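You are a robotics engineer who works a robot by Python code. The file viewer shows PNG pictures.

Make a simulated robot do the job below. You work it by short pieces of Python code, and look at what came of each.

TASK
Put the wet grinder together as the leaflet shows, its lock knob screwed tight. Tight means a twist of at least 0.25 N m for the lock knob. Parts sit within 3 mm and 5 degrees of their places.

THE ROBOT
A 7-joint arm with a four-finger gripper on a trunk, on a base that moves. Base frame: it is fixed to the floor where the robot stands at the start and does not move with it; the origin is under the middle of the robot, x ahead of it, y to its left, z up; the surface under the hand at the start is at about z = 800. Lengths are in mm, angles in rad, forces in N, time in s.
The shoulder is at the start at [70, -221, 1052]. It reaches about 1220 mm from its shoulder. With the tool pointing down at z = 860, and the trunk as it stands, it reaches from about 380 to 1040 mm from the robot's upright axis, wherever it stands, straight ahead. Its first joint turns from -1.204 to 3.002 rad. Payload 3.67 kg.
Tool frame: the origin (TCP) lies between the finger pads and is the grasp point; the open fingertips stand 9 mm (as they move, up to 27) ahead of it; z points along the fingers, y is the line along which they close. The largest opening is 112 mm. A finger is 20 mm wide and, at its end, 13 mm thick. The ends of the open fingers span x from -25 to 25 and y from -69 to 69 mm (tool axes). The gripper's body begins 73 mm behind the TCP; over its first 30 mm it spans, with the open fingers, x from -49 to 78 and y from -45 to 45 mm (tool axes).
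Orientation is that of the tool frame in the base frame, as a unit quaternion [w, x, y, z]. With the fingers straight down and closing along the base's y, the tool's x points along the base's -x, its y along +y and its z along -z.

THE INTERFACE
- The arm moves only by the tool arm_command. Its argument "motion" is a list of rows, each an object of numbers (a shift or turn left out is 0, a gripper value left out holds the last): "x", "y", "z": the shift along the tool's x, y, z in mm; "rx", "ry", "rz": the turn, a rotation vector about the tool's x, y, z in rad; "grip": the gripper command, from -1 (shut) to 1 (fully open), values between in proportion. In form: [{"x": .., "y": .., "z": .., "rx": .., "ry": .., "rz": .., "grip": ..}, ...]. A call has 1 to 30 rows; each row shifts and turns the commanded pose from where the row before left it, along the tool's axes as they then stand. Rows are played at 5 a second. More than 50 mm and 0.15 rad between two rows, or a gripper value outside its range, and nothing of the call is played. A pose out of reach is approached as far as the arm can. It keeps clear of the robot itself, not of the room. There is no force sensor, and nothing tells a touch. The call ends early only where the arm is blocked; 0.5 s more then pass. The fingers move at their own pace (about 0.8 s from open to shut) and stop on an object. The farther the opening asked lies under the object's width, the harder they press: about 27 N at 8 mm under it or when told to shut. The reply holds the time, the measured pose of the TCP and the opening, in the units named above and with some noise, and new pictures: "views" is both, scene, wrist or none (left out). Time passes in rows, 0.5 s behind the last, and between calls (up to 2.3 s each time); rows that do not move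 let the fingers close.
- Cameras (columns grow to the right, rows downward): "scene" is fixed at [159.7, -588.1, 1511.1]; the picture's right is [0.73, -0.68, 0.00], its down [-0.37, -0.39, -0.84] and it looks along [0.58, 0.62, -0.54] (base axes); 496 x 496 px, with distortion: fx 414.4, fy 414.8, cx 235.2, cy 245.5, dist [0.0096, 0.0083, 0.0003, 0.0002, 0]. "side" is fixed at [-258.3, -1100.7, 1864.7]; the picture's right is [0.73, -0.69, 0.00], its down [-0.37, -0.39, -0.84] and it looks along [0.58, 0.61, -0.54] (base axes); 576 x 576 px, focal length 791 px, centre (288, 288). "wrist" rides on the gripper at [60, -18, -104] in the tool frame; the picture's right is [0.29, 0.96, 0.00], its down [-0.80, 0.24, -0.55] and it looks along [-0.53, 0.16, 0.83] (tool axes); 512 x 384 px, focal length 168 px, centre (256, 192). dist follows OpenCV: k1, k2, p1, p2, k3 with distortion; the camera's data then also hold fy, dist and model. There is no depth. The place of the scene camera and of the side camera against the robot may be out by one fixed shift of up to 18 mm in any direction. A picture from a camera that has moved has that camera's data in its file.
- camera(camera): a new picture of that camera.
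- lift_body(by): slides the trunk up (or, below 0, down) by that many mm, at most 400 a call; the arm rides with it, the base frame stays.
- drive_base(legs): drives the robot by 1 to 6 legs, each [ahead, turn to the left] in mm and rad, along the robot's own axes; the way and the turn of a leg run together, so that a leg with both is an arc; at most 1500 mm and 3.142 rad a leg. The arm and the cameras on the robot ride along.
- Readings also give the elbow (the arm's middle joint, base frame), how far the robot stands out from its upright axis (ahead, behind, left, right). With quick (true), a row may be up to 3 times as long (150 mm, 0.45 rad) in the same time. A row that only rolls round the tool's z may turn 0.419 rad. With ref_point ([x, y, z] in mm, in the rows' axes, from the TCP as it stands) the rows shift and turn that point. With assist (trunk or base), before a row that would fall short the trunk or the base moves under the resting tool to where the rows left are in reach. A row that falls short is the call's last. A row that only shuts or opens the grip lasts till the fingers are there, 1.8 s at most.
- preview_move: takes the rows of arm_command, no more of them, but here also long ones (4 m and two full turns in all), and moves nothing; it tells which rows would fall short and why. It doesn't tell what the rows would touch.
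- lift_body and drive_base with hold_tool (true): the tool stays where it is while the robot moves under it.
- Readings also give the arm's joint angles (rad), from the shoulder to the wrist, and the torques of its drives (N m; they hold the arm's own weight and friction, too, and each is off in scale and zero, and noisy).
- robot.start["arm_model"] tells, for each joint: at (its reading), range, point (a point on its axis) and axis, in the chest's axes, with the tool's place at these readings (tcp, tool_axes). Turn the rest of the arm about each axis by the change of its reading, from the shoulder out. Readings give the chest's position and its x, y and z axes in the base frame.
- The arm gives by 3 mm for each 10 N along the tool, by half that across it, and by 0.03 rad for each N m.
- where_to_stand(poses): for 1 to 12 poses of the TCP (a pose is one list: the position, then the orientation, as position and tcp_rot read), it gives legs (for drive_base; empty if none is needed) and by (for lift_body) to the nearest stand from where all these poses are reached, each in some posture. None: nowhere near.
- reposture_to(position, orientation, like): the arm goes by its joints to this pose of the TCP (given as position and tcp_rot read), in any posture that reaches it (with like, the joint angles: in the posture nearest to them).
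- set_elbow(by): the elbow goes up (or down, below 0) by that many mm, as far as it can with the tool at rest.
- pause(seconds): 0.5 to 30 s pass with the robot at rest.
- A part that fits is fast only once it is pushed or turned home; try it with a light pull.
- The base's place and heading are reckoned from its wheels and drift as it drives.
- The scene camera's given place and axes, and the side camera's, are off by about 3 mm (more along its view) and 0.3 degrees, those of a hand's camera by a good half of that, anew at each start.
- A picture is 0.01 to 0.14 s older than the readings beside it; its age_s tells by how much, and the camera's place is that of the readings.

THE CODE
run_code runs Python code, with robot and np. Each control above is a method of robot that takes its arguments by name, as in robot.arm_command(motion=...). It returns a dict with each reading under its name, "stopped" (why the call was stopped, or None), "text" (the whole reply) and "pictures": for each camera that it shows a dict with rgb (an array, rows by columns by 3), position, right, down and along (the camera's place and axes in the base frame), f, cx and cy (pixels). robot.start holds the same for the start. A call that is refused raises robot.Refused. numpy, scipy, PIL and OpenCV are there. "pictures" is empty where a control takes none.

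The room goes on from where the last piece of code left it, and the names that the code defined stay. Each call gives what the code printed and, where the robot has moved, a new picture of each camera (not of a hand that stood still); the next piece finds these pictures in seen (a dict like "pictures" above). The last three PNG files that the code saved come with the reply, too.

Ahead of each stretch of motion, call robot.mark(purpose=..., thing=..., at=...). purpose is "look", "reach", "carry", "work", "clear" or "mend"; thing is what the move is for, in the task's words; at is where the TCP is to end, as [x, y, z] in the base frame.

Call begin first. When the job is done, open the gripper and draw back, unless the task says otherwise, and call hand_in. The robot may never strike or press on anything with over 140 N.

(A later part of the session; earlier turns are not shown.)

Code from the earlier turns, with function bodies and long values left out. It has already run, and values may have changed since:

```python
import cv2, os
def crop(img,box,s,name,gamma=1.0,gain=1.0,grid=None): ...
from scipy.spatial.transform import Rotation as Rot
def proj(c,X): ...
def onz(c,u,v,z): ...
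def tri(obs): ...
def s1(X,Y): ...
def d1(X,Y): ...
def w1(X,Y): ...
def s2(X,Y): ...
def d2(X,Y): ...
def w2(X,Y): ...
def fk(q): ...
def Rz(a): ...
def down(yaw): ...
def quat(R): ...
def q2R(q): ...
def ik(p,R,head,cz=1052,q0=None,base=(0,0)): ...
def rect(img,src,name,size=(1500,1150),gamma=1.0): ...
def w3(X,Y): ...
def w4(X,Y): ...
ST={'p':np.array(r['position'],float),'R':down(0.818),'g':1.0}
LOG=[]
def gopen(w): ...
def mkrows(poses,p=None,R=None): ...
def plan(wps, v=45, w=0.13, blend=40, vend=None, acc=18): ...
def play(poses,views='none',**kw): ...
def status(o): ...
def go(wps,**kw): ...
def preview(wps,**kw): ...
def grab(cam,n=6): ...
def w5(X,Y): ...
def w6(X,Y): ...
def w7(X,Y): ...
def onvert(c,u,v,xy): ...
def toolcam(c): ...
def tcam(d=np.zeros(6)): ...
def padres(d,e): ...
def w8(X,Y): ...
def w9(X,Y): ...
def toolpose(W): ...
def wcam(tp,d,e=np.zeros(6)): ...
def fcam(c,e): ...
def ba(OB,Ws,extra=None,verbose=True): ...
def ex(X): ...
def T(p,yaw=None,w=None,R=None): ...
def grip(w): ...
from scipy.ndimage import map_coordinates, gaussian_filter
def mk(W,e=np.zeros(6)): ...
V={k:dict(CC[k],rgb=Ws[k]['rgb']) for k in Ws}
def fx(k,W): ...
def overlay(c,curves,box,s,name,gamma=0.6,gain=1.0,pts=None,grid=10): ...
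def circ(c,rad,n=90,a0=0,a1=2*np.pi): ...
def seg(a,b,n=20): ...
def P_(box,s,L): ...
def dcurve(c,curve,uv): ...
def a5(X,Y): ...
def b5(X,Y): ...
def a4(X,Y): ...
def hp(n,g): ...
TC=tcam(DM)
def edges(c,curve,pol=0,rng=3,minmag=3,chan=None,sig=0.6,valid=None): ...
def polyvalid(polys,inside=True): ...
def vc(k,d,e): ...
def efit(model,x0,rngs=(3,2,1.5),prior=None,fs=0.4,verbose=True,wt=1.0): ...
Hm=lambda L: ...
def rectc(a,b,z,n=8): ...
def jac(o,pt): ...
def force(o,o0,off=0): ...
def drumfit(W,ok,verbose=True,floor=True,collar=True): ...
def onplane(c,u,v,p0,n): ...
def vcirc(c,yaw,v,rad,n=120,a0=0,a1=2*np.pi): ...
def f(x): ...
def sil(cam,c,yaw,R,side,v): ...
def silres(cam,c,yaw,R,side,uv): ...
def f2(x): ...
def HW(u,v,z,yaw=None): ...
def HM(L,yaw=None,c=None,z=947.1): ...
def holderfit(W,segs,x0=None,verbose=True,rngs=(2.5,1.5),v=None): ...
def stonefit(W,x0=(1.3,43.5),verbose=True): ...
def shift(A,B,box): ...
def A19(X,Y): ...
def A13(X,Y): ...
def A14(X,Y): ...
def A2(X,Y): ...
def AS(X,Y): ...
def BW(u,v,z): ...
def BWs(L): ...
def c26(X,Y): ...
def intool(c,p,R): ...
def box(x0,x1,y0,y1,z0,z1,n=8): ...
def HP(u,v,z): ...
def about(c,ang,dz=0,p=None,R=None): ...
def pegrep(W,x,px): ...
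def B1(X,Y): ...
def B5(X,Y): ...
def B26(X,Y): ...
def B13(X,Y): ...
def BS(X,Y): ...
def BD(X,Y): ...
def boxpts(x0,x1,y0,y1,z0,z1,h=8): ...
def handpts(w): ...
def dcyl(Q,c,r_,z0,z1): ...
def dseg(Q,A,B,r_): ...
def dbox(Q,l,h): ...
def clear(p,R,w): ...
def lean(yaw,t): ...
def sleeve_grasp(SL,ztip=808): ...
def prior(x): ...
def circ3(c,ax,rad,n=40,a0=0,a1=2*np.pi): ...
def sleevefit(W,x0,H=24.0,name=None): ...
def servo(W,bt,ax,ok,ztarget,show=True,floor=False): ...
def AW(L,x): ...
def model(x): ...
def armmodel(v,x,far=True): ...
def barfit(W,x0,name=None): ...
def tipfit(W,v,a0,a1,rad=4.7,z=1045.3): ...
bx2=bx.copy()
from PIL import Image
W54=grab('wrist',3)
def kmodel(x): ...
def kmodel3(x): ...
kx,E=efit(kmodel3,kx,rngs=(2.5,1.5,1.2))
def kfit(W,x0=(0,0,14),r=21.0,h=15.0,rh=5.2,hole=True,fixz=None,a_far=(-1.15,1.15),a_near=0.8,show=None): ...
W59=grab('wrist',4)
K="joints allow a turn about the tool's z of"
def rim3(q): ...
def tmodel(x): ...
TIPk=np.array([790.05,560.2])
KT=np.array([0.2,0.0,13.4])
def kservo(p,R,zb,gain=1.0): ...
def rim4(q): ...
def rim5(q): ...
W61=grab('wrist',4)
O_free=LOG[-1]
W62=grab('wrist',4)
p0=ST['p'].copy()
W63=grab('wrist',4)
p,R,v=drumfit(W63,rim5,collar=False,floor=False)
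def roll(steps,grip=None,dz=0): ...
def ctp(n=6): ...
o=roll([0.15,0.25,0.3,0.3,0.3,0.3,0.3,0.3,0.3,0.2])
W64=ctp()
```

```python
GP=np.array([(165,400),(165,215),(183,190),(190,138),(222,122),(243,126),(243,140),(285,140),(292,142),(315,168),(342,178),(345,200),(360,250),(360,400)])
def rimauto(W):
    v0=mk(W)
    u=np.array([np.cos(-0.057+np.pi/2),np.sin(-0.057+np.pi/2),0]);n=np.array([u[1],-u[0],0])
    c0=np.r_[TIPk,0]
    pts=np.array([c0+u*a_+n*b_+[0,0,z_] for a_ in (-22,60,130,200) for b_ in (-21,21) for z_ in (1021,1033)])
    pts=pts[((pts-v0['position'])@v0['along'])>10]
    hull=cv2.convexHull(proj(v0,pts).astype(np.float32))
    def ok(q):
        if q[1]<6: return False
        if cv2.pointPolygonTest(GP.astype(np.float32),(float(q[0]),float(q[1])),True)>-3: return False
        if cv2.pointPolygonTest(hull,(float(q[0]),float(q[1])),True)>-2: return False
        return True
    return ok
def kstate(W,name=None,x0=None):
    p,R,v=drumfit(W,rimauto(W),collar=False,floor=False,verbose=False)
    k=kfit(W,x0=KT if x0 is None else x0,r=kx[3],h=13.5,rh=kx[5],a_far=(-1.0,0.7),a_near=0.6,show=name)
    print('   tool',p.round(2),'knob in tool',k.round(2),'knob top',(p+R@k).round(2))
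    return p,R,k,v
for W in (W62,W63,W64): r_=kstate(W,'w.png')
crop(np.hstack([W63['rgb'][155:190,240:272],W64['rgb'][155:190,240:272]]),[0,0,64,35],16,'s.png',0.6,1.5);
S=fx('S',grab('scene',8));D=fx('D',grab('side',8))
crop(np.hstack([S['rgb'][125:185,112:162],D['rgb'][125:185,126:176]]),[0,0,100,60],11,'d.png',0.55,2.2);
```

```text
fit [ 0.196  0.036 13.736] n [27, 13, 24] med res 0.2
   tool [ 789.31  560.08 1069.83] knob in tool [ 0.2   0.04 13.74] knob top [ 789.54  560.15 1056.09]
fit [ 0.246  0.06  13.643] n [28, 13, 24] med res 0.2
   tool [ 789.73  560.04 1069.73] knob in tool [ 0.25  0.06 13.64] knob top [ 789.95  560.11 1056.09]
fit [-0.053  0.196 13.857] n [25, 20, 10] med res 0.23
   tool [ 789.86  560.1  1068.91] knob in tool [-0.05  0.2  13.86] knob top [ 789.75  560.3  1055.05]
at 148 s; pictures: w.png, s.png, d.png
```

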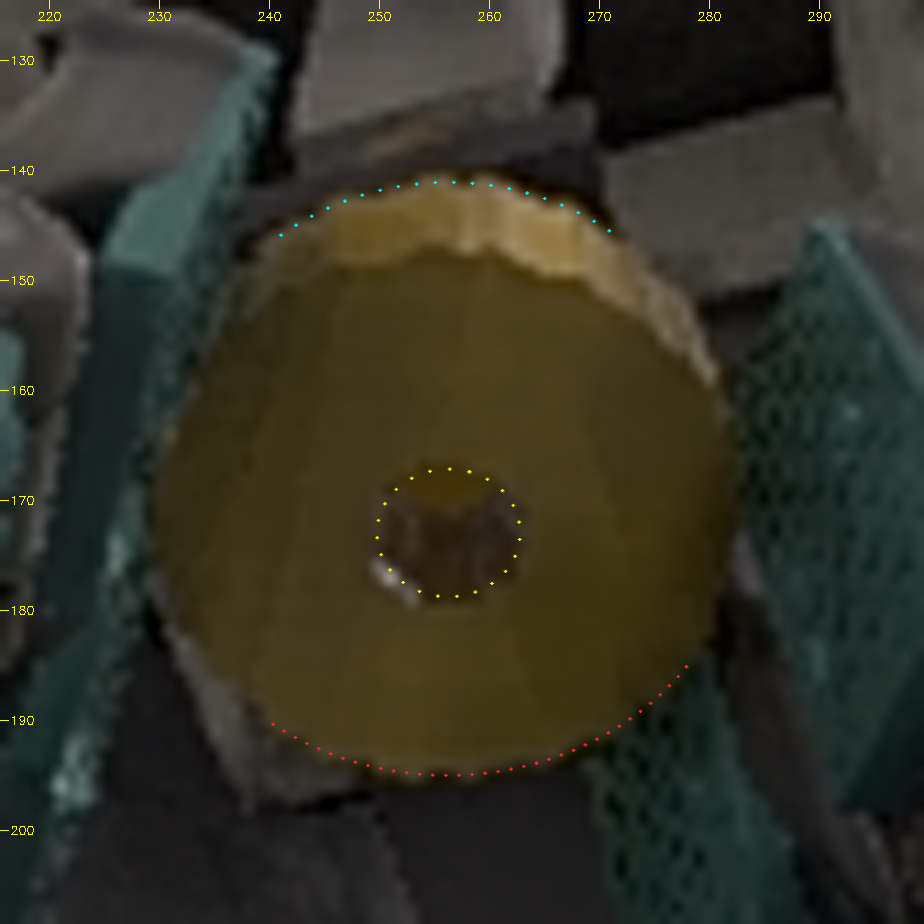

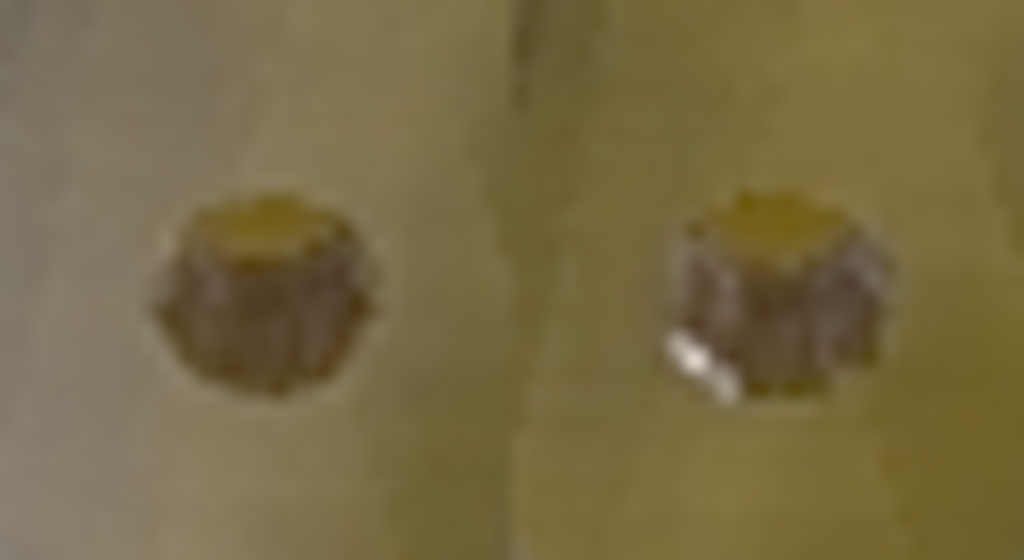

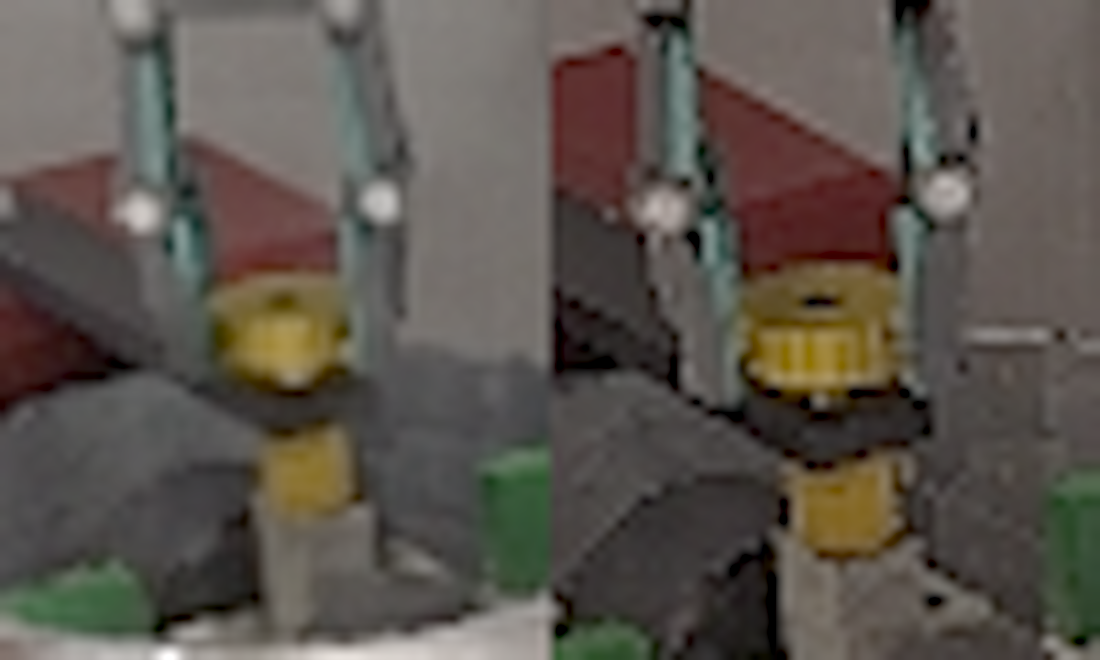

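```python
print(LOG[-1]['text'])
for n in (5,6,7,8,9):
    print(n,robot.preview_move(motion=[dict(rz=0.4)]*n)['text'])
```

```text
clock: 147.8
position: [789.9, 559.4, 1070.2]
tcp_rot: [0.001, -0.459, 0.889, 0.001]
opening: 39.6
joint angles: [2.295, -0.192, -0.311, 1.011, 0.368, -1.34, -0.291]
joint torques: [29.25, 3.18, -5.32, -14.94, 0.28, -0.16, 0.04]
elbow: [423.7, 258.6, 1364.5]
joints allow a turn about the tool's z of: [1.92, -3.142]
trunk travel left (down, up): [-500.0, 340.0]
robot x, y, heading: [2.7, -1.1, 0.818]
stands out: [999.0, 280.0, 300.0, 300.0]
chest position: [-0.5, -1.3, 1052.9]
chest axes: [[0.6833, 0.7301, 0.0005], [-0.7301, 0.6833, 0.0002], [-0.0002, -0.0005, 1.0]]
5 every row is in reach
6 every row is in reach
7 every row is in reach
8 every row is in reach
9 would fall short: row 9 (row 9: the arm would meet the robot's body; short by 0.0 mm and 0.14 rad; another posture of the arm reaches the last pose; with assist the robot looks for a place from which the rows are in reach)
at 148 s; pictures: scene, wrist, side
```

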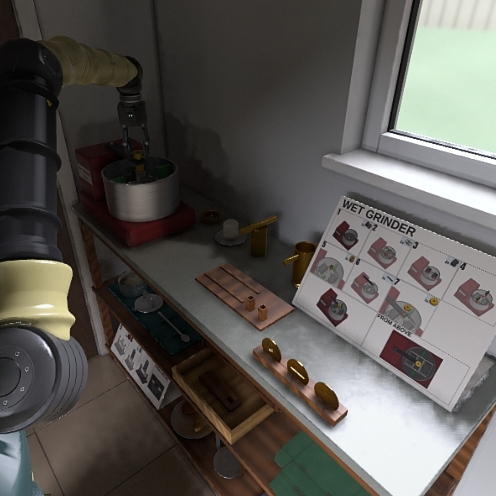

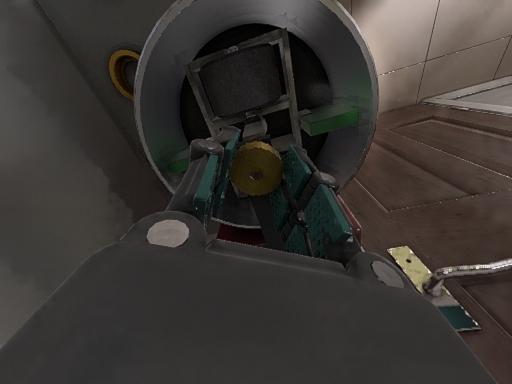

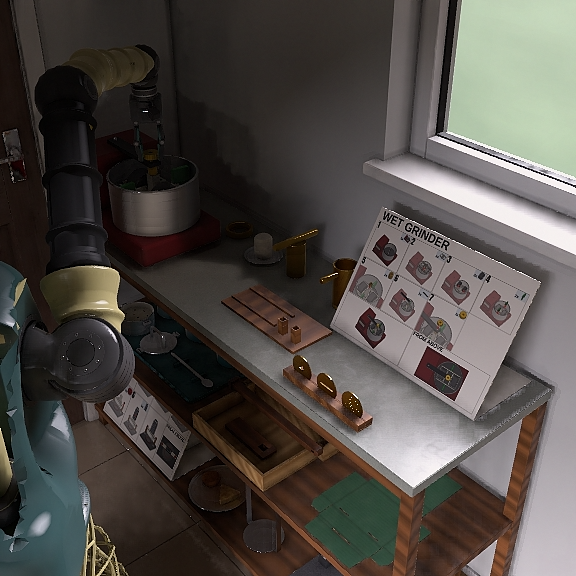

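```python
o=roll([0.2,0.3,0.35,0.35,0.35,0.35,0.35,0.3,0.15])
print(o['elbow'])
W65=ctp()
r_=kstate(W65,'w.png')
crop(np.hstack([W[ 'rgb'][155:190,240:272] for W in (W63,W64,W65)]),[0,0,96,35],11,'s.png',0.6,1.5);
```

```text
t 149.9 pos [790.3, 559.5, 1068.1] err [-0.6 -0.4  2.4] roterr [ 0.003 -0.002  0.005] open 39.6 
  tq [30.61, 5.93, -8.27, -14.28, -0.02, 0.2, 0.02] q [2.271, -0.251, -0.438, 1.011, 0.497, -1.37, 2.342] chest [0.3, 0.2, 1053.0]
  roll room [0.698, -5.934]
[403.1, 276.2, 1353.8]
  toolpose [ 790.05  559.03 1068.28] axis [ 0.001 -0.    -1.   ] yaw -1.7443 cmd yaw -1.75 cmd p [ 790.87  559.9  1065.73]
fit [-0.16   0.043 13.83 ] n [19, 17, 21] med res 0.19
   tool [ 789.51  559.55 1068.15] knob in tool [-0.16  0.04 13.83] knob top [ 789.54  559.38 1054.32]
at 150 s; pictures: scene, wrist, side, w.png, s.png
```

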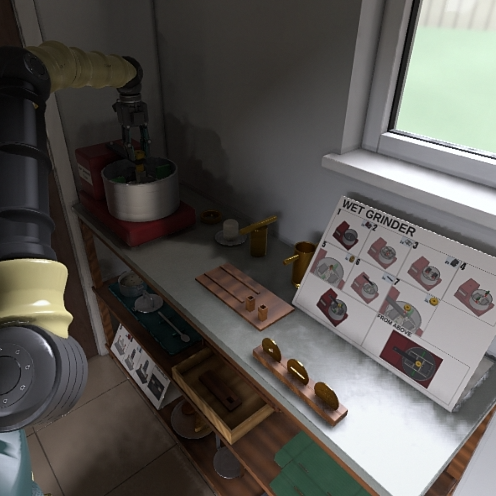

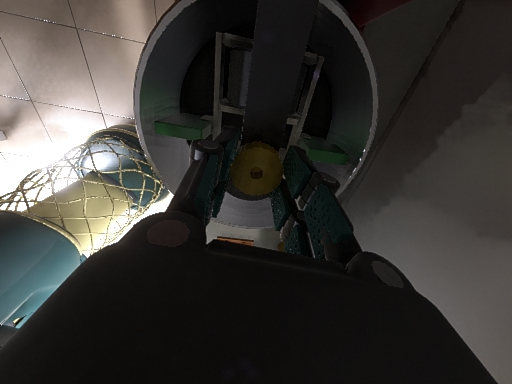

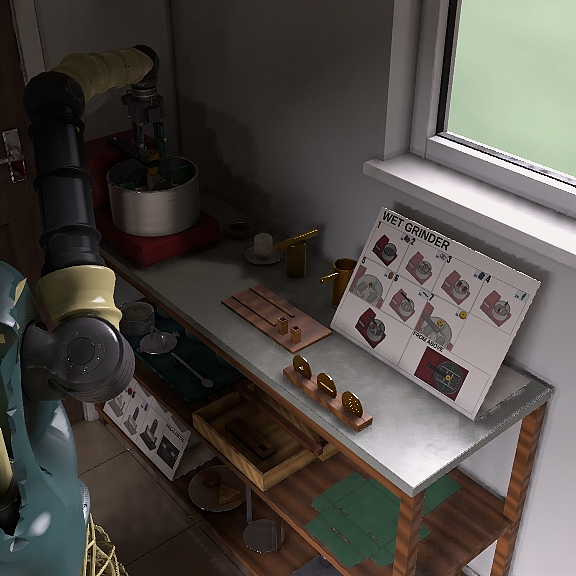

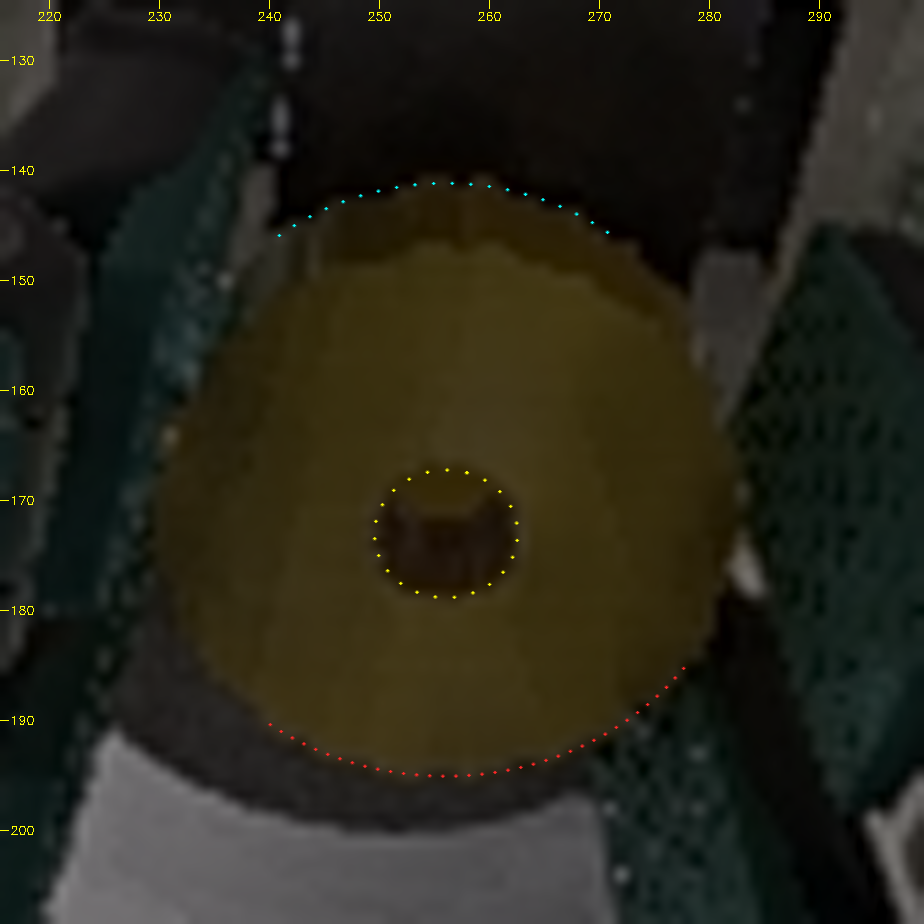

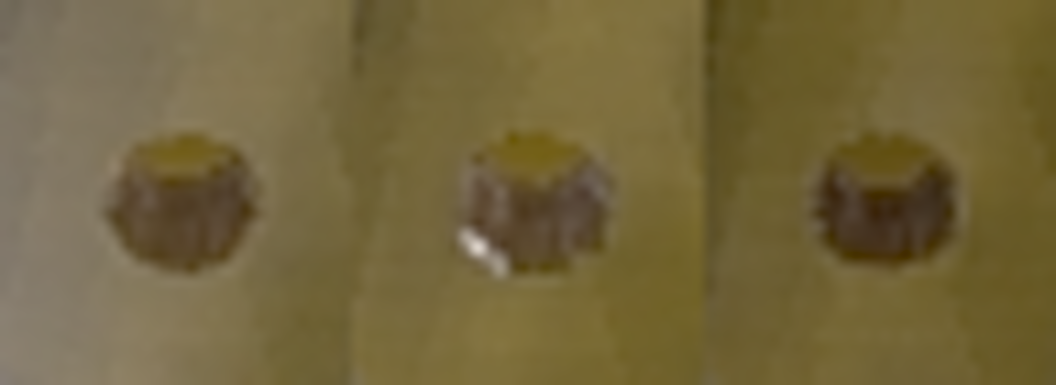

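```python
def yawcmd():
    return float(np.arctan2(-ST['R'][1,0],-ST['R'][0,0]))
def seq(items,views='none'):
    # items: (world shift, roll, grip or None)
    rows=[];R_=ST['R'];p_=ST['p'].copy();g_=ST['g']
    for dp,rz,g in items:
        r={}
        if dp is not None and np.any(dp):
            t=R_.T@np.array(dp,float);r.update(x=float(t[0]),y=float(t[1]),z=float(t[2]));p_=p_+dp
        if rz: r['rz']=float(rz);R_=R_@Rot.from_rotvec([0,0,rz]).as_matrix()
        if g is not None: r['grip']=float(g);g_=g
        if not r: r=dict(x=0.0)
        rows.append(r)
    pv=robot.preview_move(motion=rows)['text']
    assert 'every row is in reach' in pv,pv
    out=robot.arm_command(motion=rows,views=views)
    ST.update(p=p_,R=R_,g=g_)
    LOG.append({k:v for k,v in out.items() if k!='pictures'})
    if out['stopped']: print('STOPPED',out['text'])
    status(out);print('  roll room',out[K],'elbow',out['elbow']);return out
def sweep(total,d0=None,d1=None,vmax=0.41,g1=None):
    s=np.sign(total);mid=abs(total)-0.29;n=int(np.ceil(mid/vmax))
    return [(d0,s*0.145,None)]+[(None,s*mid/n,None)]*n+[(d1,s*0.145,g1)]
YAW=-1.75
o=seq([(np.array([0,0,3.5]),0,None),(None,0,gopen(52))]+sweep(-(3.65-YAW)));YAW=3.65
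W66=ctp()
r_=kstate(W66,'w.png')
```

```text
t 154.0 pos [791.3, 560.8, 1069.0] err [ 0.4  0.9 -0.2] roterr [-0.002 -0.006  0.001] open 51.4 
  tq [35.67, -2.96, 10.91, -16.54, 0.17, -0.11, 0.02] q [2.224, 0.26, 0.618, 1.005, -0.641, -1.417, -2.489] chest [0.4, -0.4, 1051.7]
  roll room [6.109, -0.524] elbow [582.6, 130.3, 1336.6]
  toolpose [ 789.89  559.6  1069.01] axis [ 0.003 -0.004 -1.   ] yaw -2.6301 cmd yaw -2.6332 cmd p [ 790.87  559.9  1069.23]
fit [-0.644  0.795 12.19 ] n [30, 13, 24] med res 0.24
   tool [ 789.72  560.93 1067.34] knob in tool [-0.64  0.79 12.19] knob top [ 789.57  559.88 1055.15]
at 154 s; pictures: scene, wrist, side, w.png
```

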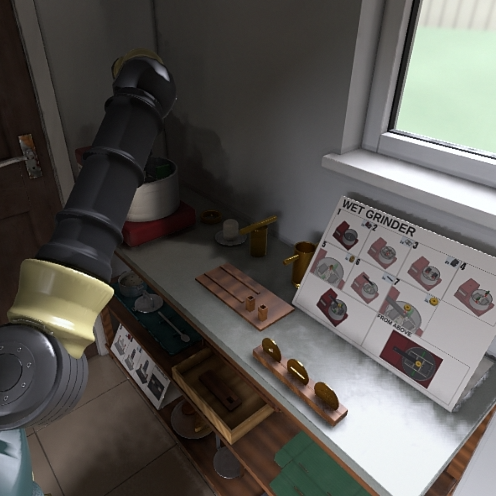

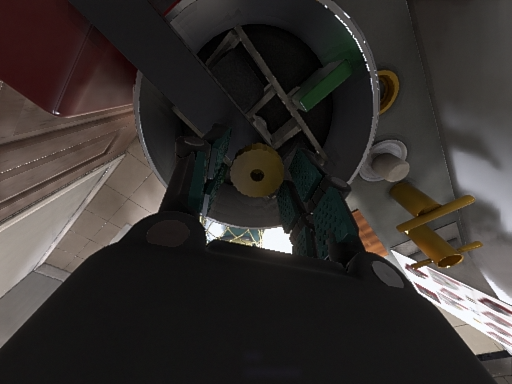

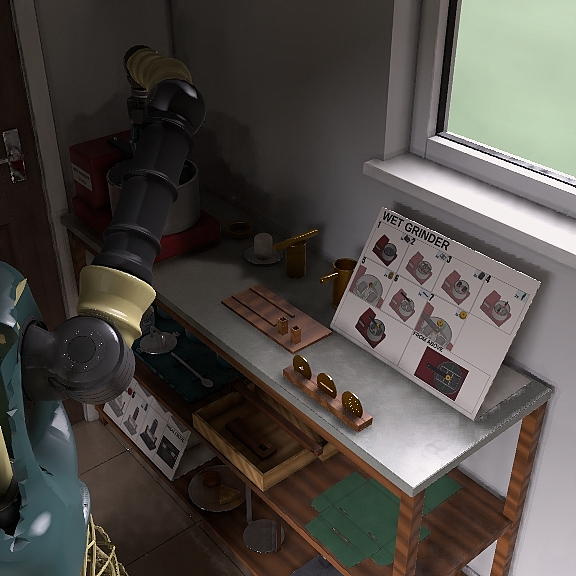

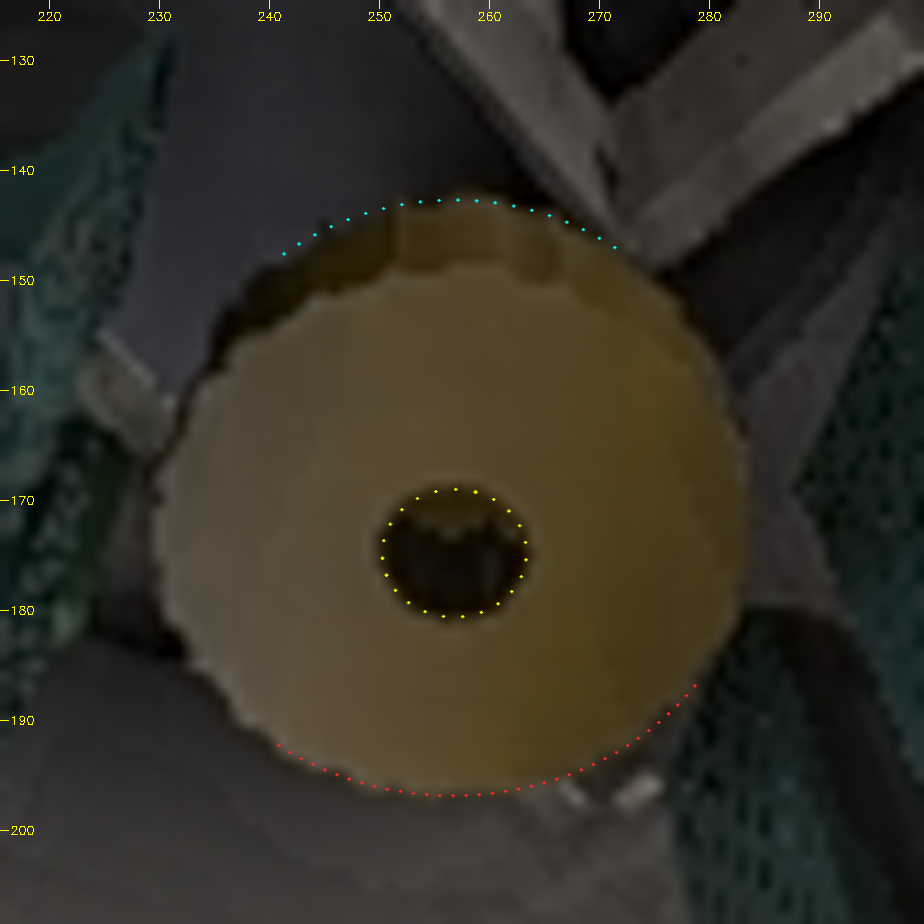

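```python
def holeprof(W,k):
    c=dict(TC);c['rgb']=W['rgb']
    a=np.arctan2(c['position'][1]-k[1],c['position'][0]-k[0]);e=np.array([np.cos(a),np.sin(a),0]);n=np.array([-e[1],e[0],0])
    ss=np.linspace(8,-8,161)
    pr=np.mean([np.stack([map_coordinates(W['rgb'][...,ch],(proj(c,k+ss[:,None]*e+t*n)-0.5).T[::-1],order=3) for ch in range(3)],1) for t in (-1,0,1)],0)
    return ss,pr
import matplotlib
```

```text
Traceback (most recent call last):
  File "code113", line 7, in <module>
    import matplotlib
ModuleNotFoundError: No module named 'matplotlib'
at 154 s; pictures: none, as the robot has not moved
```

```python
def holeprof(W,k):
    c=dict(TC);c['rgb']=W['rgb']
    a=np.arctan2(c['position'][1]-k[1],c['position'][0]-k[0]);e=np.array([np.cos(a),np.sin(a),0]);n=np.array([-e[1],e[0],0])
    ss=np.linspace(8,-8,161)
    pr=np.mean([np.stack([map_coordinates(W['rgb'][...,ch],(proj(c,k+ss[:,None]*e+t*n)-0.5).T[::-1],order=3) for ch in range(3)],1) for t in (-1,0,1)],0)
    return ss,pr
def holeimg(W,k,s=20,L=7):
    c=dict(TC);c['rgb']=W['rgb']
    a=np.arctan2(c['position'][1]-k[1],c['position'][0]-k[0]);e=np.array([np.cos(a),np.sin(a),0]);n=np.array([-e[1],e[0],0])
    g=np.arange(-L*s,L*s)/s;P=k+(-g[:,None,None])*e+g[None,:,None]*n
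    uv=proj(c,P.reshape(-1,3))-0.5
    im=np.stack([map_coordinates(W['rgb'][...,ch],uv.T[::-1],order=3) for ch in range(3)],1).reshape(len(g),len(g),3)
    im=np.clip(im/np.percentile(im,98),0,1)**0.8*255
    im=im.astype(np.uint8).copy()
    for y_ in range(-5,6): cv2.line(im,(0,(L+y_)*s),(12 if y_%5 else 24,(L+y_)*s),(255,255,255),1)
    return im
KS={62:np.array([0.2,0.04,13.7]),63:np.array([0.25,0.06,13.64]),64:np.array([-0.05,0.2,13.86]),65:np.array([-0.16,0.04,13.83]),66:r_[2]}
Image.fromarray(np.hstack([holeimg(W,KS[i]) for i,W in ((63,W63),(64,W64),(65,W65),(66,W66))])).save('s.png')
for i,W in ((62,W62),(63,W63),(64,W64),(65,W65),(66,W66)):
    ss,pr=holeprof(W,KS[i]);y_=(pr[:,1]-pr[:,2]);g=np.gradient(gaussian_filter(y_,3));m_=(ss<3.5)&(ss>-3.5);j=np.where(m_)[0][g[m_].argmin()]
    print(i,ss[j].round(2))
```

```text
62 2.0
63 2.0
64 1.8
65 1.5
66 1.8
at 154 s; pictures: s.png
```

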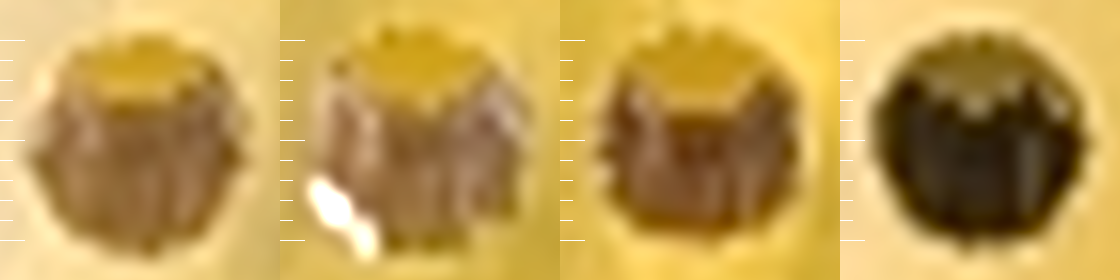

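```python
o=seq([(np.array([-0.3,-1.0,0.8]),0,gopen(47)),(None,0,-1.0)]+sweep(YAW+2.15,np.array([0.1,0.5,-2.0]),np.array([0,0,-1.2])));YAW=-2.15
W67=ctp()
r_=kstate(W67,'w.png');KS[67]=r_[2]
def tipdepth(W,k):
    ss,pr=holeprof(W,k);y_=(pr[:,1]-pr[:,2]);g=np.gradient(gaussian_filter(y_,3));m_=(ss<3.5)&(ss>-4.2);j=np.where(m_)[0][g[m_].argmin()]
    print('   tip edge',ss[j].round(2));return ss[j]
tipdepth(W67,KS[67])
Image.fromarray(np.hstack([holeimg(W,KS[i]) for i,W in ((63,W63),(65,W65),(66,W66),(67,W67))])).save('s.png')
```

```text
t 158.3 pos [789.8, 559.5, 1067.2] err [-0.9  0.1  0.4] roterr [ 0.007 -0.005 -0.003] open 40.3 
  tq [32.08, 6.43, -9.2, -13.85, -0.28, -0.59, -0.01] q [2.257, -0.283, -0.504, 1.016, 0.569, -1.386, 2.716] chest [0.2, -0.3, 1051.5]
  roll room [0.349, -6.283] elbow [396.1, 285.8, 1345.5]
  toolpose [ 788.89  558.31 1067.4 ] axis [ 0.002  0.003 -1.   ] yaw -2.152 cmd yaw -2.15 cmd p [ 790.67  559.4  1066.83]
fit [-0.198  0.052 14.179] n [8, 10, 8] med res 0.21
   tool [ 789.3   559.37 1067.55] knob in tool [-0.2   0.05 14.18] knob top [ 789.27  559.23 1053.37]
   tip edge 0.4
at 158 s; pictures: scene, wrist, side, w.png, s.png
```

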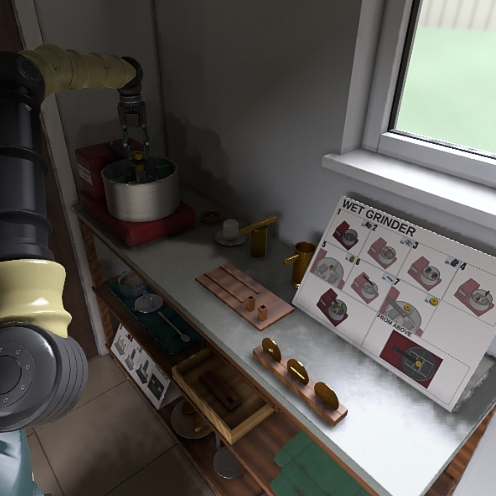

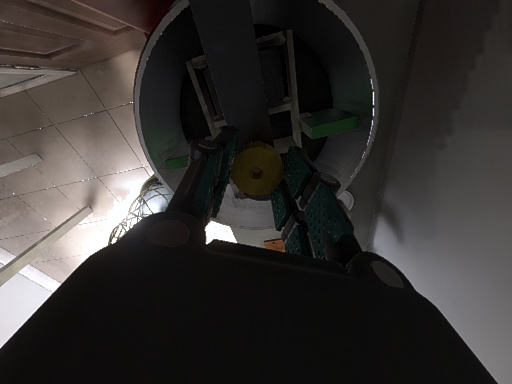

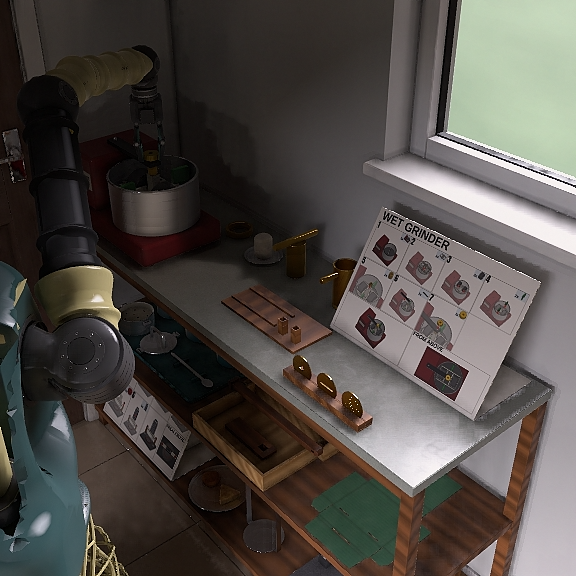

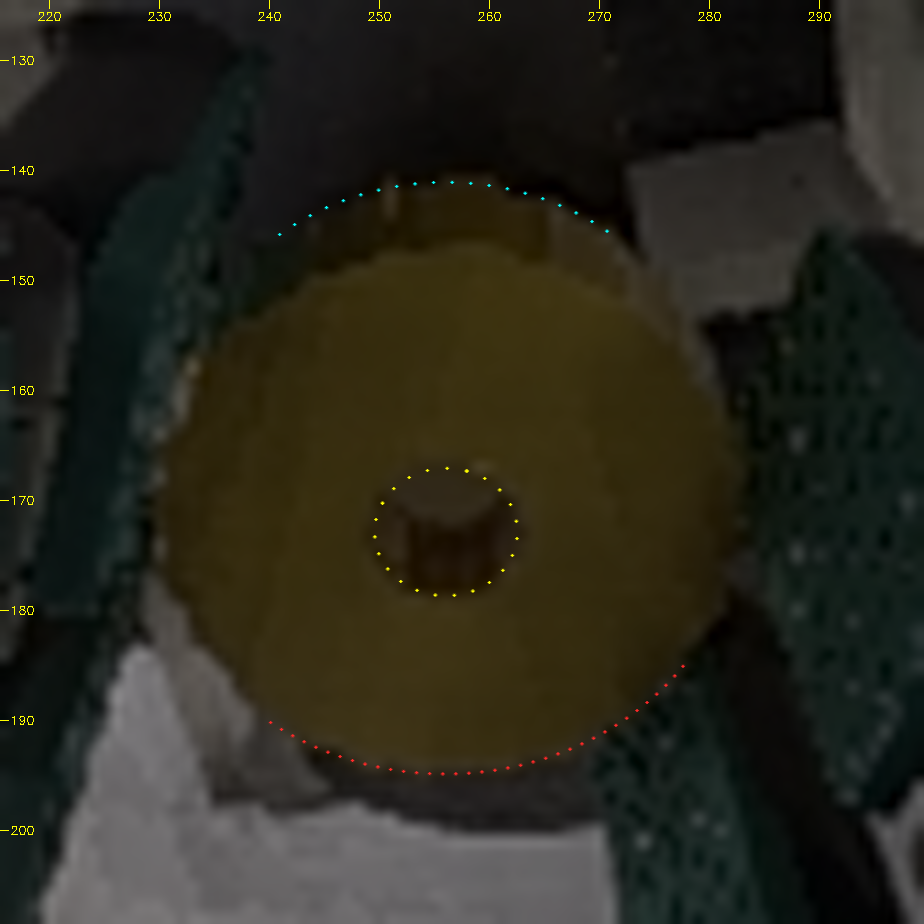

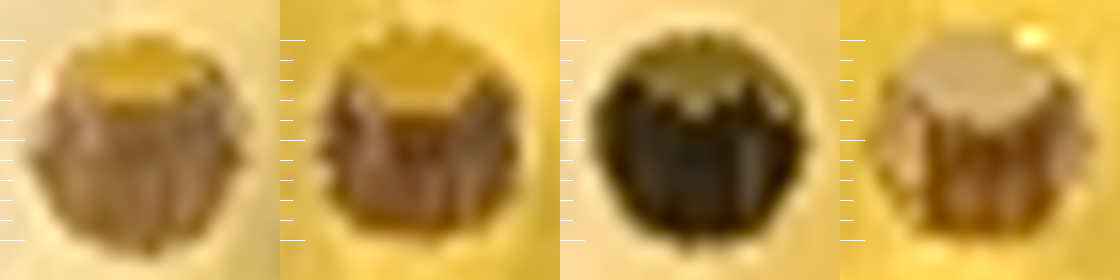

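```python
YA,YB_=2.8,-2.15
def back(dp=None):
    global YAW
    o=seq([(None,0,gopen(51))]+sweep(-(YA-YAW),dp,None));YAW=YA;return o
def fwd(gw,dp=None,dz=1.2,to=YB_):
    global YAW
    o=seq(([(dp,0,gopen(45))] if dp is not None else [])+[(None,0,gw)]+sweep(YAW-to,np.array([0,0,-dz*0.55]),np.array([0,0,-dz*0.45])));YAW=to;return o
def kfit2(W,x0):
    W2=dict(W);im=W['rgb'];ref=np.percentile(im[140:200,228:285].mean(2),80);W2['rgb']=np.clip(im*(110/ref),0,255);return kfit(W2,x0=x0,r=kx[3],h=13.5,rh=kx[5],a_far=(-1.0,0.7),a_near=0.6)
HIST=[]
def meas():
    W=ctp();p,R,v=drumfit(W,rimauto(W),collar=False,floor=False,verbose=False);k=kfit2(W,np.array([0,0,14.]))
    print('   tool',p.round(2),'knob in tool',k.round(2),'knob top',(p+R@k).round(2));HIST.append((W,p,R,k));return W,p,R,k
o=back(np.array([0,0.3,1.5]))
W,p,R,k=meas()
print('world offset',(R@[k[0],k[1],0]).round(2))
```

```text
t 162.0 pos [791.1, 559.0, 1067.9] err [ 0.4 -0.7 -0.4] roterr [-0.003 -0.003  0.002] open 50.5 
  tq [35.17, -2.6, 8.56, -18.19, 0.15, -0.07, 0.02] q [2.264, 0.195, 0.463, 1.007, -0.483, -1.372, -1.709] chest [0.5, -0.3, 1051.3]
  roll room [5.236, -1.396] elbow [556.1, 143.0, 1355.3]
  toolpose [ 789.65  559.05 1067.27] axis [ 0.    -0.005 -1.   ] yaw 2.803 cmd yaw 2.8 cmd p [ 790.67  559.7  1068.33]
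fit [-0.002  0.364 13.69 ] n [34, 20, 24] med res 0.23
   tool [ 789.74  560.71 1066.2 ] knob in tool [-0.    0.36 13.69] knob top [ 789.62  560.3  1052.51]
world offset [-0.12 -0.34  0.  ]
at 162 s; pictures: scene, wrist, side
```

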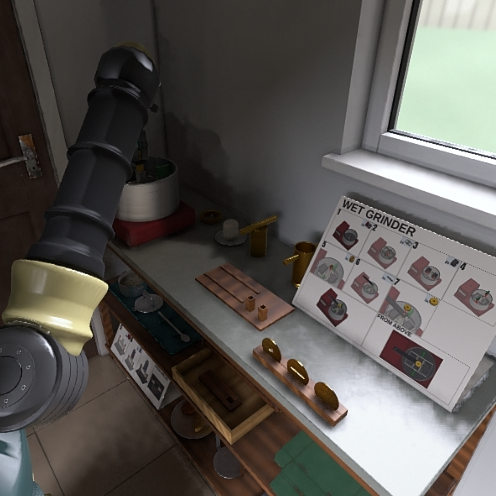

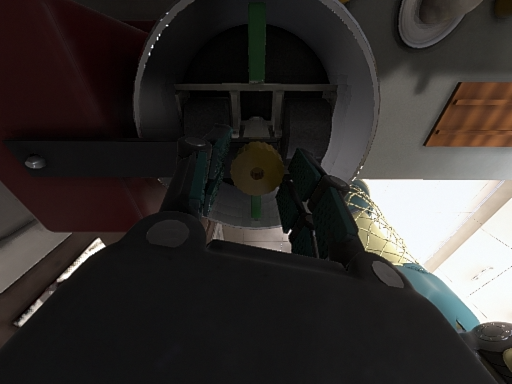

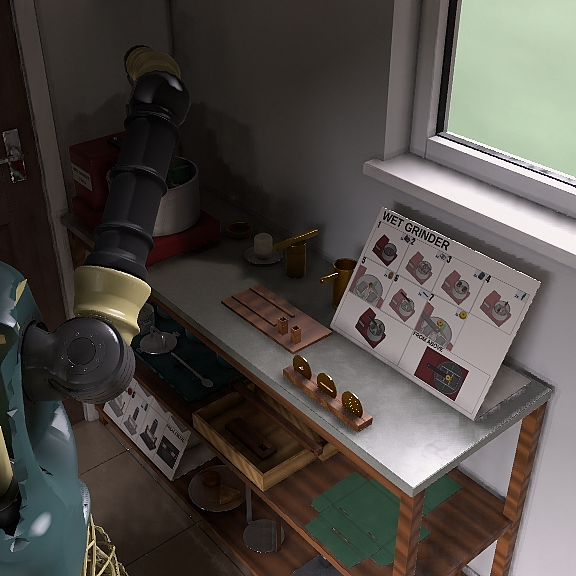

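```python
YA=3.65
GM=gopen(34.5)
o=fwd(GM,None,2.0)
W,p,R,k=meas()
o=back(np.array([0,-0.3,2.0]))
W,p,R,k=meas()
off=(R@[k[0],k[1],0]);print('world offset',off.round(2))
assert np.linalg.norm(off)<1.8 and 12.5<k[2]<17
o=fwd(GM,np.array([off[0]*0.7,off[1]*0.7,0]) if np.linalg.norm(off)>0.7 else None,2.8)
W,p,R,k=meas()
Image.fromarray(np.hstack([holeimg(h_[0],h_[3]) for h_ in HIST[-4:]])).save('s.png')
```

```text
t 165.7 pos [790.6, 558.7, 1066.1] err [-0.1 -1.  -0.2] roterr [0.001 0.001 0.001] open 39.3 
  tq [34.65, 3.54, -8.9, -18.4, 0.83, 0.03, 0.07] q [2.255, -0.278, -0.496, 1.009, 0.559, -1.391, 2.719] chest [0.1, -0.5, 1050.1]
  roll room [0.349, -6.283] elbow [398.3, 282.2, 1346.5]
  toolpose [ 790.17  557.71 1066.21] axis [-0.004 -0.002 -1.   ] yaw -2.148 cmd yaw -2.15 cmd p [ 790.67  559.7  1066.33]
fit [ 0.052  0.028 13.253] n [32, 17, 24] med res 0.25
   tool [ 789.39  559.34 1065.47] knob in tool [ 0.05  0.03 13.25] knob top [ 789.4   559.35 1052.22]
t 169.8 pos [790.6, 560.3, 1066.0] err [-0.1  0.9 -2.3] roterr [ 0.002  0.002 -0.001] open 50.4 
  tq [35.65, -2.48, 10.96, -16.36, 0.1, -0.01, -0.03] q [2.225, 0.262, 0.614, 1.009, -0.635, -1.412, -2.489] chest [0.1, -0.3, 1050.1]
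  roll room [6.109, -0.524] elbow [580.4, 129.1, 1338.4]
  toolpose [ 789.5   558.98 1066.53] axis [-0.002 -0.001 -1.   ] yaw -2.6322 cmd yaw -2.6332 cmd p [ 790.67  559.4  1068.33]
fit [-0.537  0.08  14.245] n [31, 16, 24] med res 0.25
   tool [ 790.19  560.16 1066.69] knob in tool [-0.54  0.08 14.25] knob top [ 789.74  559.83 1052.44]
world offset [-0.43 -0.33  0.  ]
t 173.8 pos [790.1, 560.0, 1066.0] err [-0.6  0.6  0.5] roterr [ 0.008 -0.002  0.003] open 39.7 
  tq [34.1, 5.54, -10.56, -15.58, -0.15, -0.6, 0.03] q [2.255, -0.284, -0.508, 1.018, 0.576, -1.384, 2.709] chest [-0.4, -0.2, 1053.0]
  roll room [0.349, -6.283] elbow [394.3, 287.4, 1345.6]
  toolpose [ 790.11  558.62 1065.94] axis [-0.001  0.004 -1.   ] yaw -2.147 cmd yaw -2.15 cmd p [ 790.67  559.4  1065.53]
fit [-0.498  0.124 14.938] n [36, 16, 23] med res 0.19
   tool [ 789.46  559.43 1065.4 ] knob in tool [-0.5   0.12 14.94] knob top [ 789.28  559.01 1050.46]
at 174 s; pictures: scene, wrist, side, s.png
```

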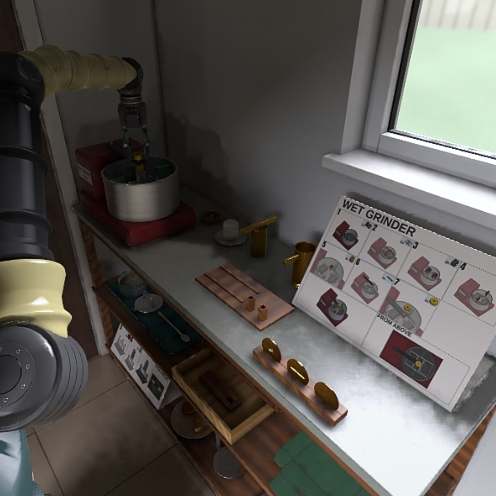

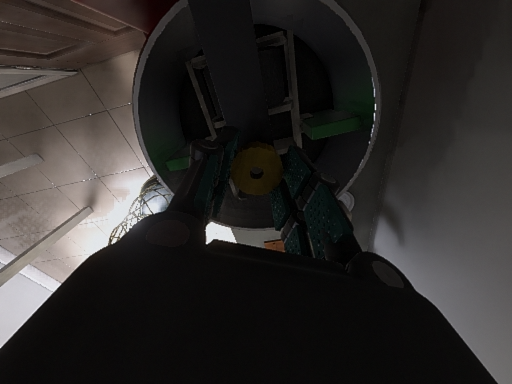

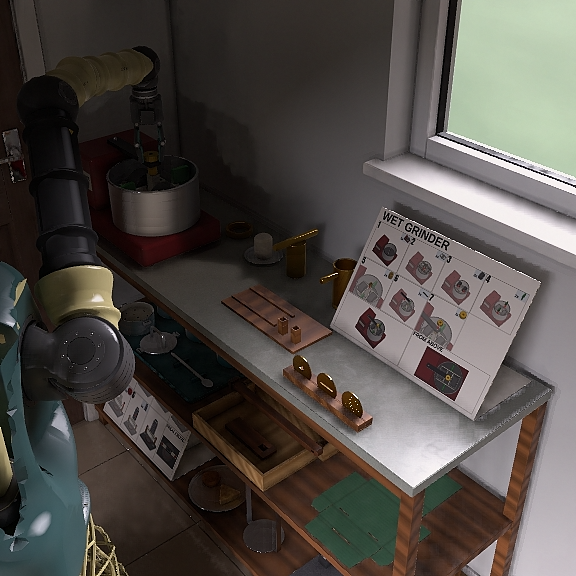

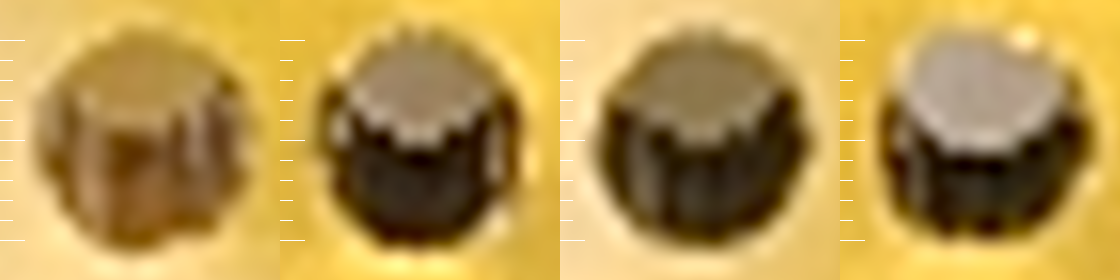

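```python
c=dict(TC);c['rgb']=W54['rgb']
print(bx2)
def m54(x):
    hx,hy,P_,rt=x
    a=np.arctan2(c['position'][1]-hy,c['position'][0]-hx)
    return [(c,circ([hx,hy,21.3-P_],rt,24,a+np.pi-1.4,a+np.pi+1.4),dict(pol=0,minmag=8)),
            (c,circ([hx,hy,21.3-P_],rt,24,a-1.2,a+1.2),dict(pol=0,minmag=4))]
uv=np.array([[309.6,24.7]])
for z_ in (21.3-8,21.3-10,21.3-12,21.3-14): print(21.3-z_,onz(c,uv,z_))
overlay(c,[circ([84.7,0.2,21.3],5.75,40),circ([84.7,0.2,21.3],5.0,40),circ([84.7,0.2,21.3-11],4.2,40),circ([84.7,0.2,21.3-14],4.2,40)],[280,2,330,58],16,'w.png',0.7,1.3)
c=dict(TC);c['rgb']=W59['rgb']
overlay(c,[circ([0.2,0,13.5],5.1,40),circ([0.2,0,13.5+14],5.1,40),circ([0.2,0,13.5+16],5.1,40)],[244,156,268,184],30,'s.png',0.8,1.3);
```

```text
[84.7    0.208 21.286 -0.003 -0.004  6.159]
Traceback (most recent call last):
  File "code118", line 9, in <module>
    for z_ in (21.3-8,21.3-10,21.3-12,21.3-14): print(21.3-z_,onz(c,uv,z_))
                                                              ~~~^^^^^^^^^
TypeError: onz() missing 1 required positional argument: 'z'
at 174 s; pictures: none, as the robot has not moved
```

```python
c=dict(TC);c['rgb']=W54['rgb']
for z_ in (21.3-8,21.3-10,21.3-12,21.3-14): print(21.3-z_,onz(c,309.6,24.7,z_))
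overlay(c,[circ([84.7,0.2,21.3],5.75,40),circ([84.7,0.2,21.3],5.0,40),circ([84.7,0.2,21.3-11],4.2,40),circ([84.7,0.2,21.3-14],4.2,40)],[280,2,330,58],16,'w.png',0.7,1.3)
c=dict(TC);c['rgb']=W59['rgb']
overlay(c,[circ([0.2,0,13.5],5.1,40),circ([0.2,0,13.5+14],5.1,40),circ([0.2,0,13.5+16],5.1,40)],[244,156,268,184],30,'s.png',0.8,1.3);
```

```text
8.0 [87.764  1.573 13.3  ]
10.0 [87.257  1.239 11.3  ]
12.0 [86.751  0.905  9.3  ]
14.0 [86.244  0.572  7.3  ]
at 174 s; pictures: w.png, s.png
```

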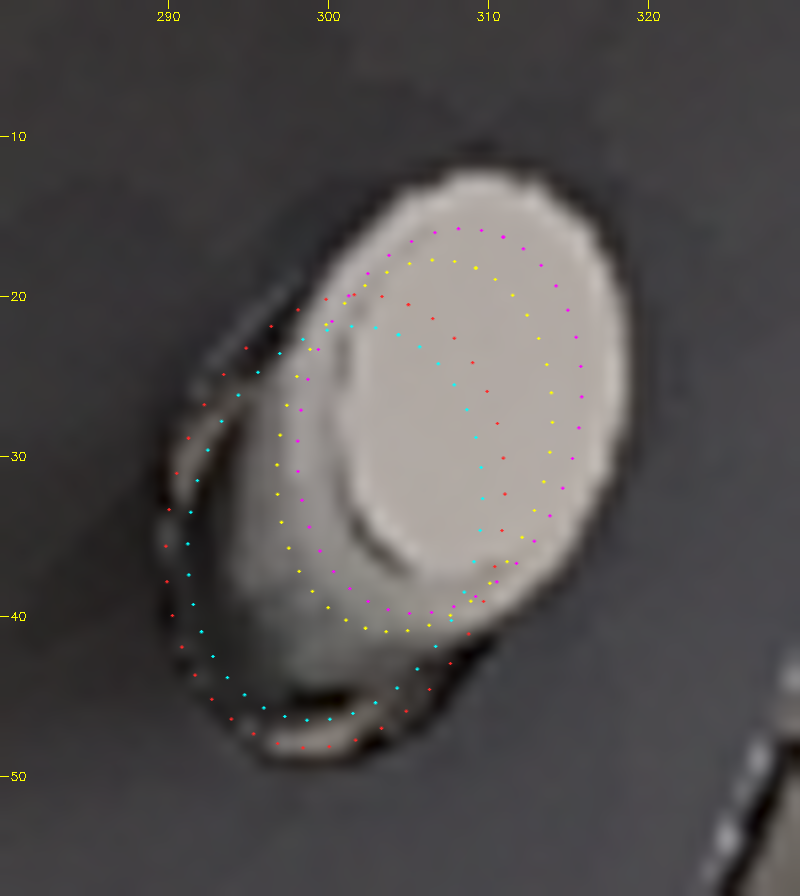

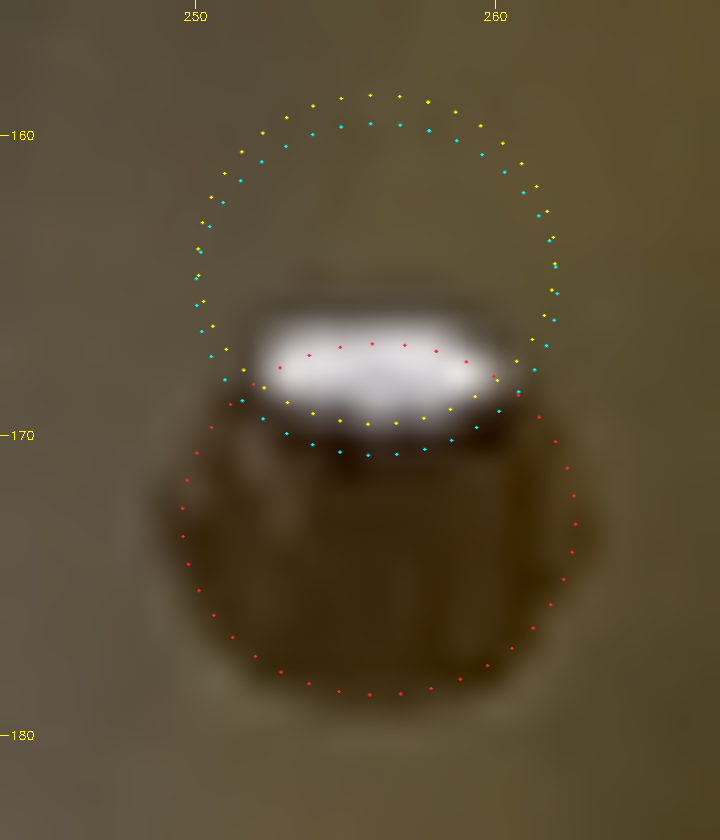

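```python
def cycle(gw,dzb=1.2,dzf=2.7,to=YB_):
    o=back(np.array([0,0,dzb]))
    W,p,R,k=meas()
    off=(R@[k[0],k[1],0]);print('world offset',off.round(2))
    assert np.linalg.norm(off)<2.0 and 12.0<k[2]<17
    o=fwd(gw,np.array([off[0]*0.7,off[1]*0.7,0]) if np.linalg.norm(off)>0.8 else None,dzf,to)
    meas();return o
o=cycle(GM,1.0)
assert abs(o['joint torques'][6])<0.17
o=cycle(GM,1.2)
Image.fromarray(np.hstack([holeimg(h_[0],h_[3]) for h_ in HIST[-4:]])).save('s.png')
```

```text
t 178.0 pos [790.0, 558.3, 1066.1] err [-0.7 -1.1 -0.4] roterr [ 0.003 -0.    -0.001] open 51.0 
  tq [35.9, -3.18, 10.59, -16.93, 0.23, 0.02, -0.04] q [2.224, 0.267, 0.625, 1.016, -0.646, -1.412, -2.48] chest [1.1, -1.2, 1050.7]
  roll room [6.109, -0.524] elbow [584.0, 127.0, 1333.5]
  toolpose [ 788.64  557.6  1065.53] axis [-0.002 -0.    -1.   ] yaw -2.6328 cmd yaw -2.6332 cmd p [ 790.67  559.4  1066.53]
fit [ 0.935 -0.007 14.716] n [33, 15, 24] med res 0.18
   tool [ 789.24  559.24 1065.27] knob in tool [ 0.94 -0.01 14.72] knob top [ 790.02  559.71 1050.56]
world offset [ 0.81  0.46 -0.  ]
t 182.6 pos [790.1, 559.4, 1064.3] err [-1.1 -0.3  0.5] roterr [-0.001  0.002  0.01 ] open 40.5 
  tq [33.55, 5.64, -11.23, -17.34, -0.04, 0.69, 0.39] q [2.251, -0.278, -0.497, 1.007, 0.559, -1.391, 2.71] chest [0.8, -1.4, 1051.2]
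  roll room [0.349, -6.283] elbow [401.8, 285.5, 1341.0]
  toolpose [ 789.69  557.83 1064.08] axis [-0.004 -0.004 -1.   ] yaw -2.1399 cmd yaw -2.15 cmd p [ 791.23  559.73 1063.83]
fit [ 0.114  0.193 13.244] n [36, 13, 22] med res 0.23
   tool [ 789.43  559.29 1063.54] knob in tool [ 0.11  0.19 13.24] knob top [ 789.6   559.24 1050.29]
Traceback (most recent call last):
  File "code120", line 9, in <module>
    assert abs(o['joint torques'][6])<0.17
           ^^^^^^^^^^^^^^^^^^^^^^^^^^^^^^^
AssertionError
at 183 s; pictures: scene, wrist, side
```

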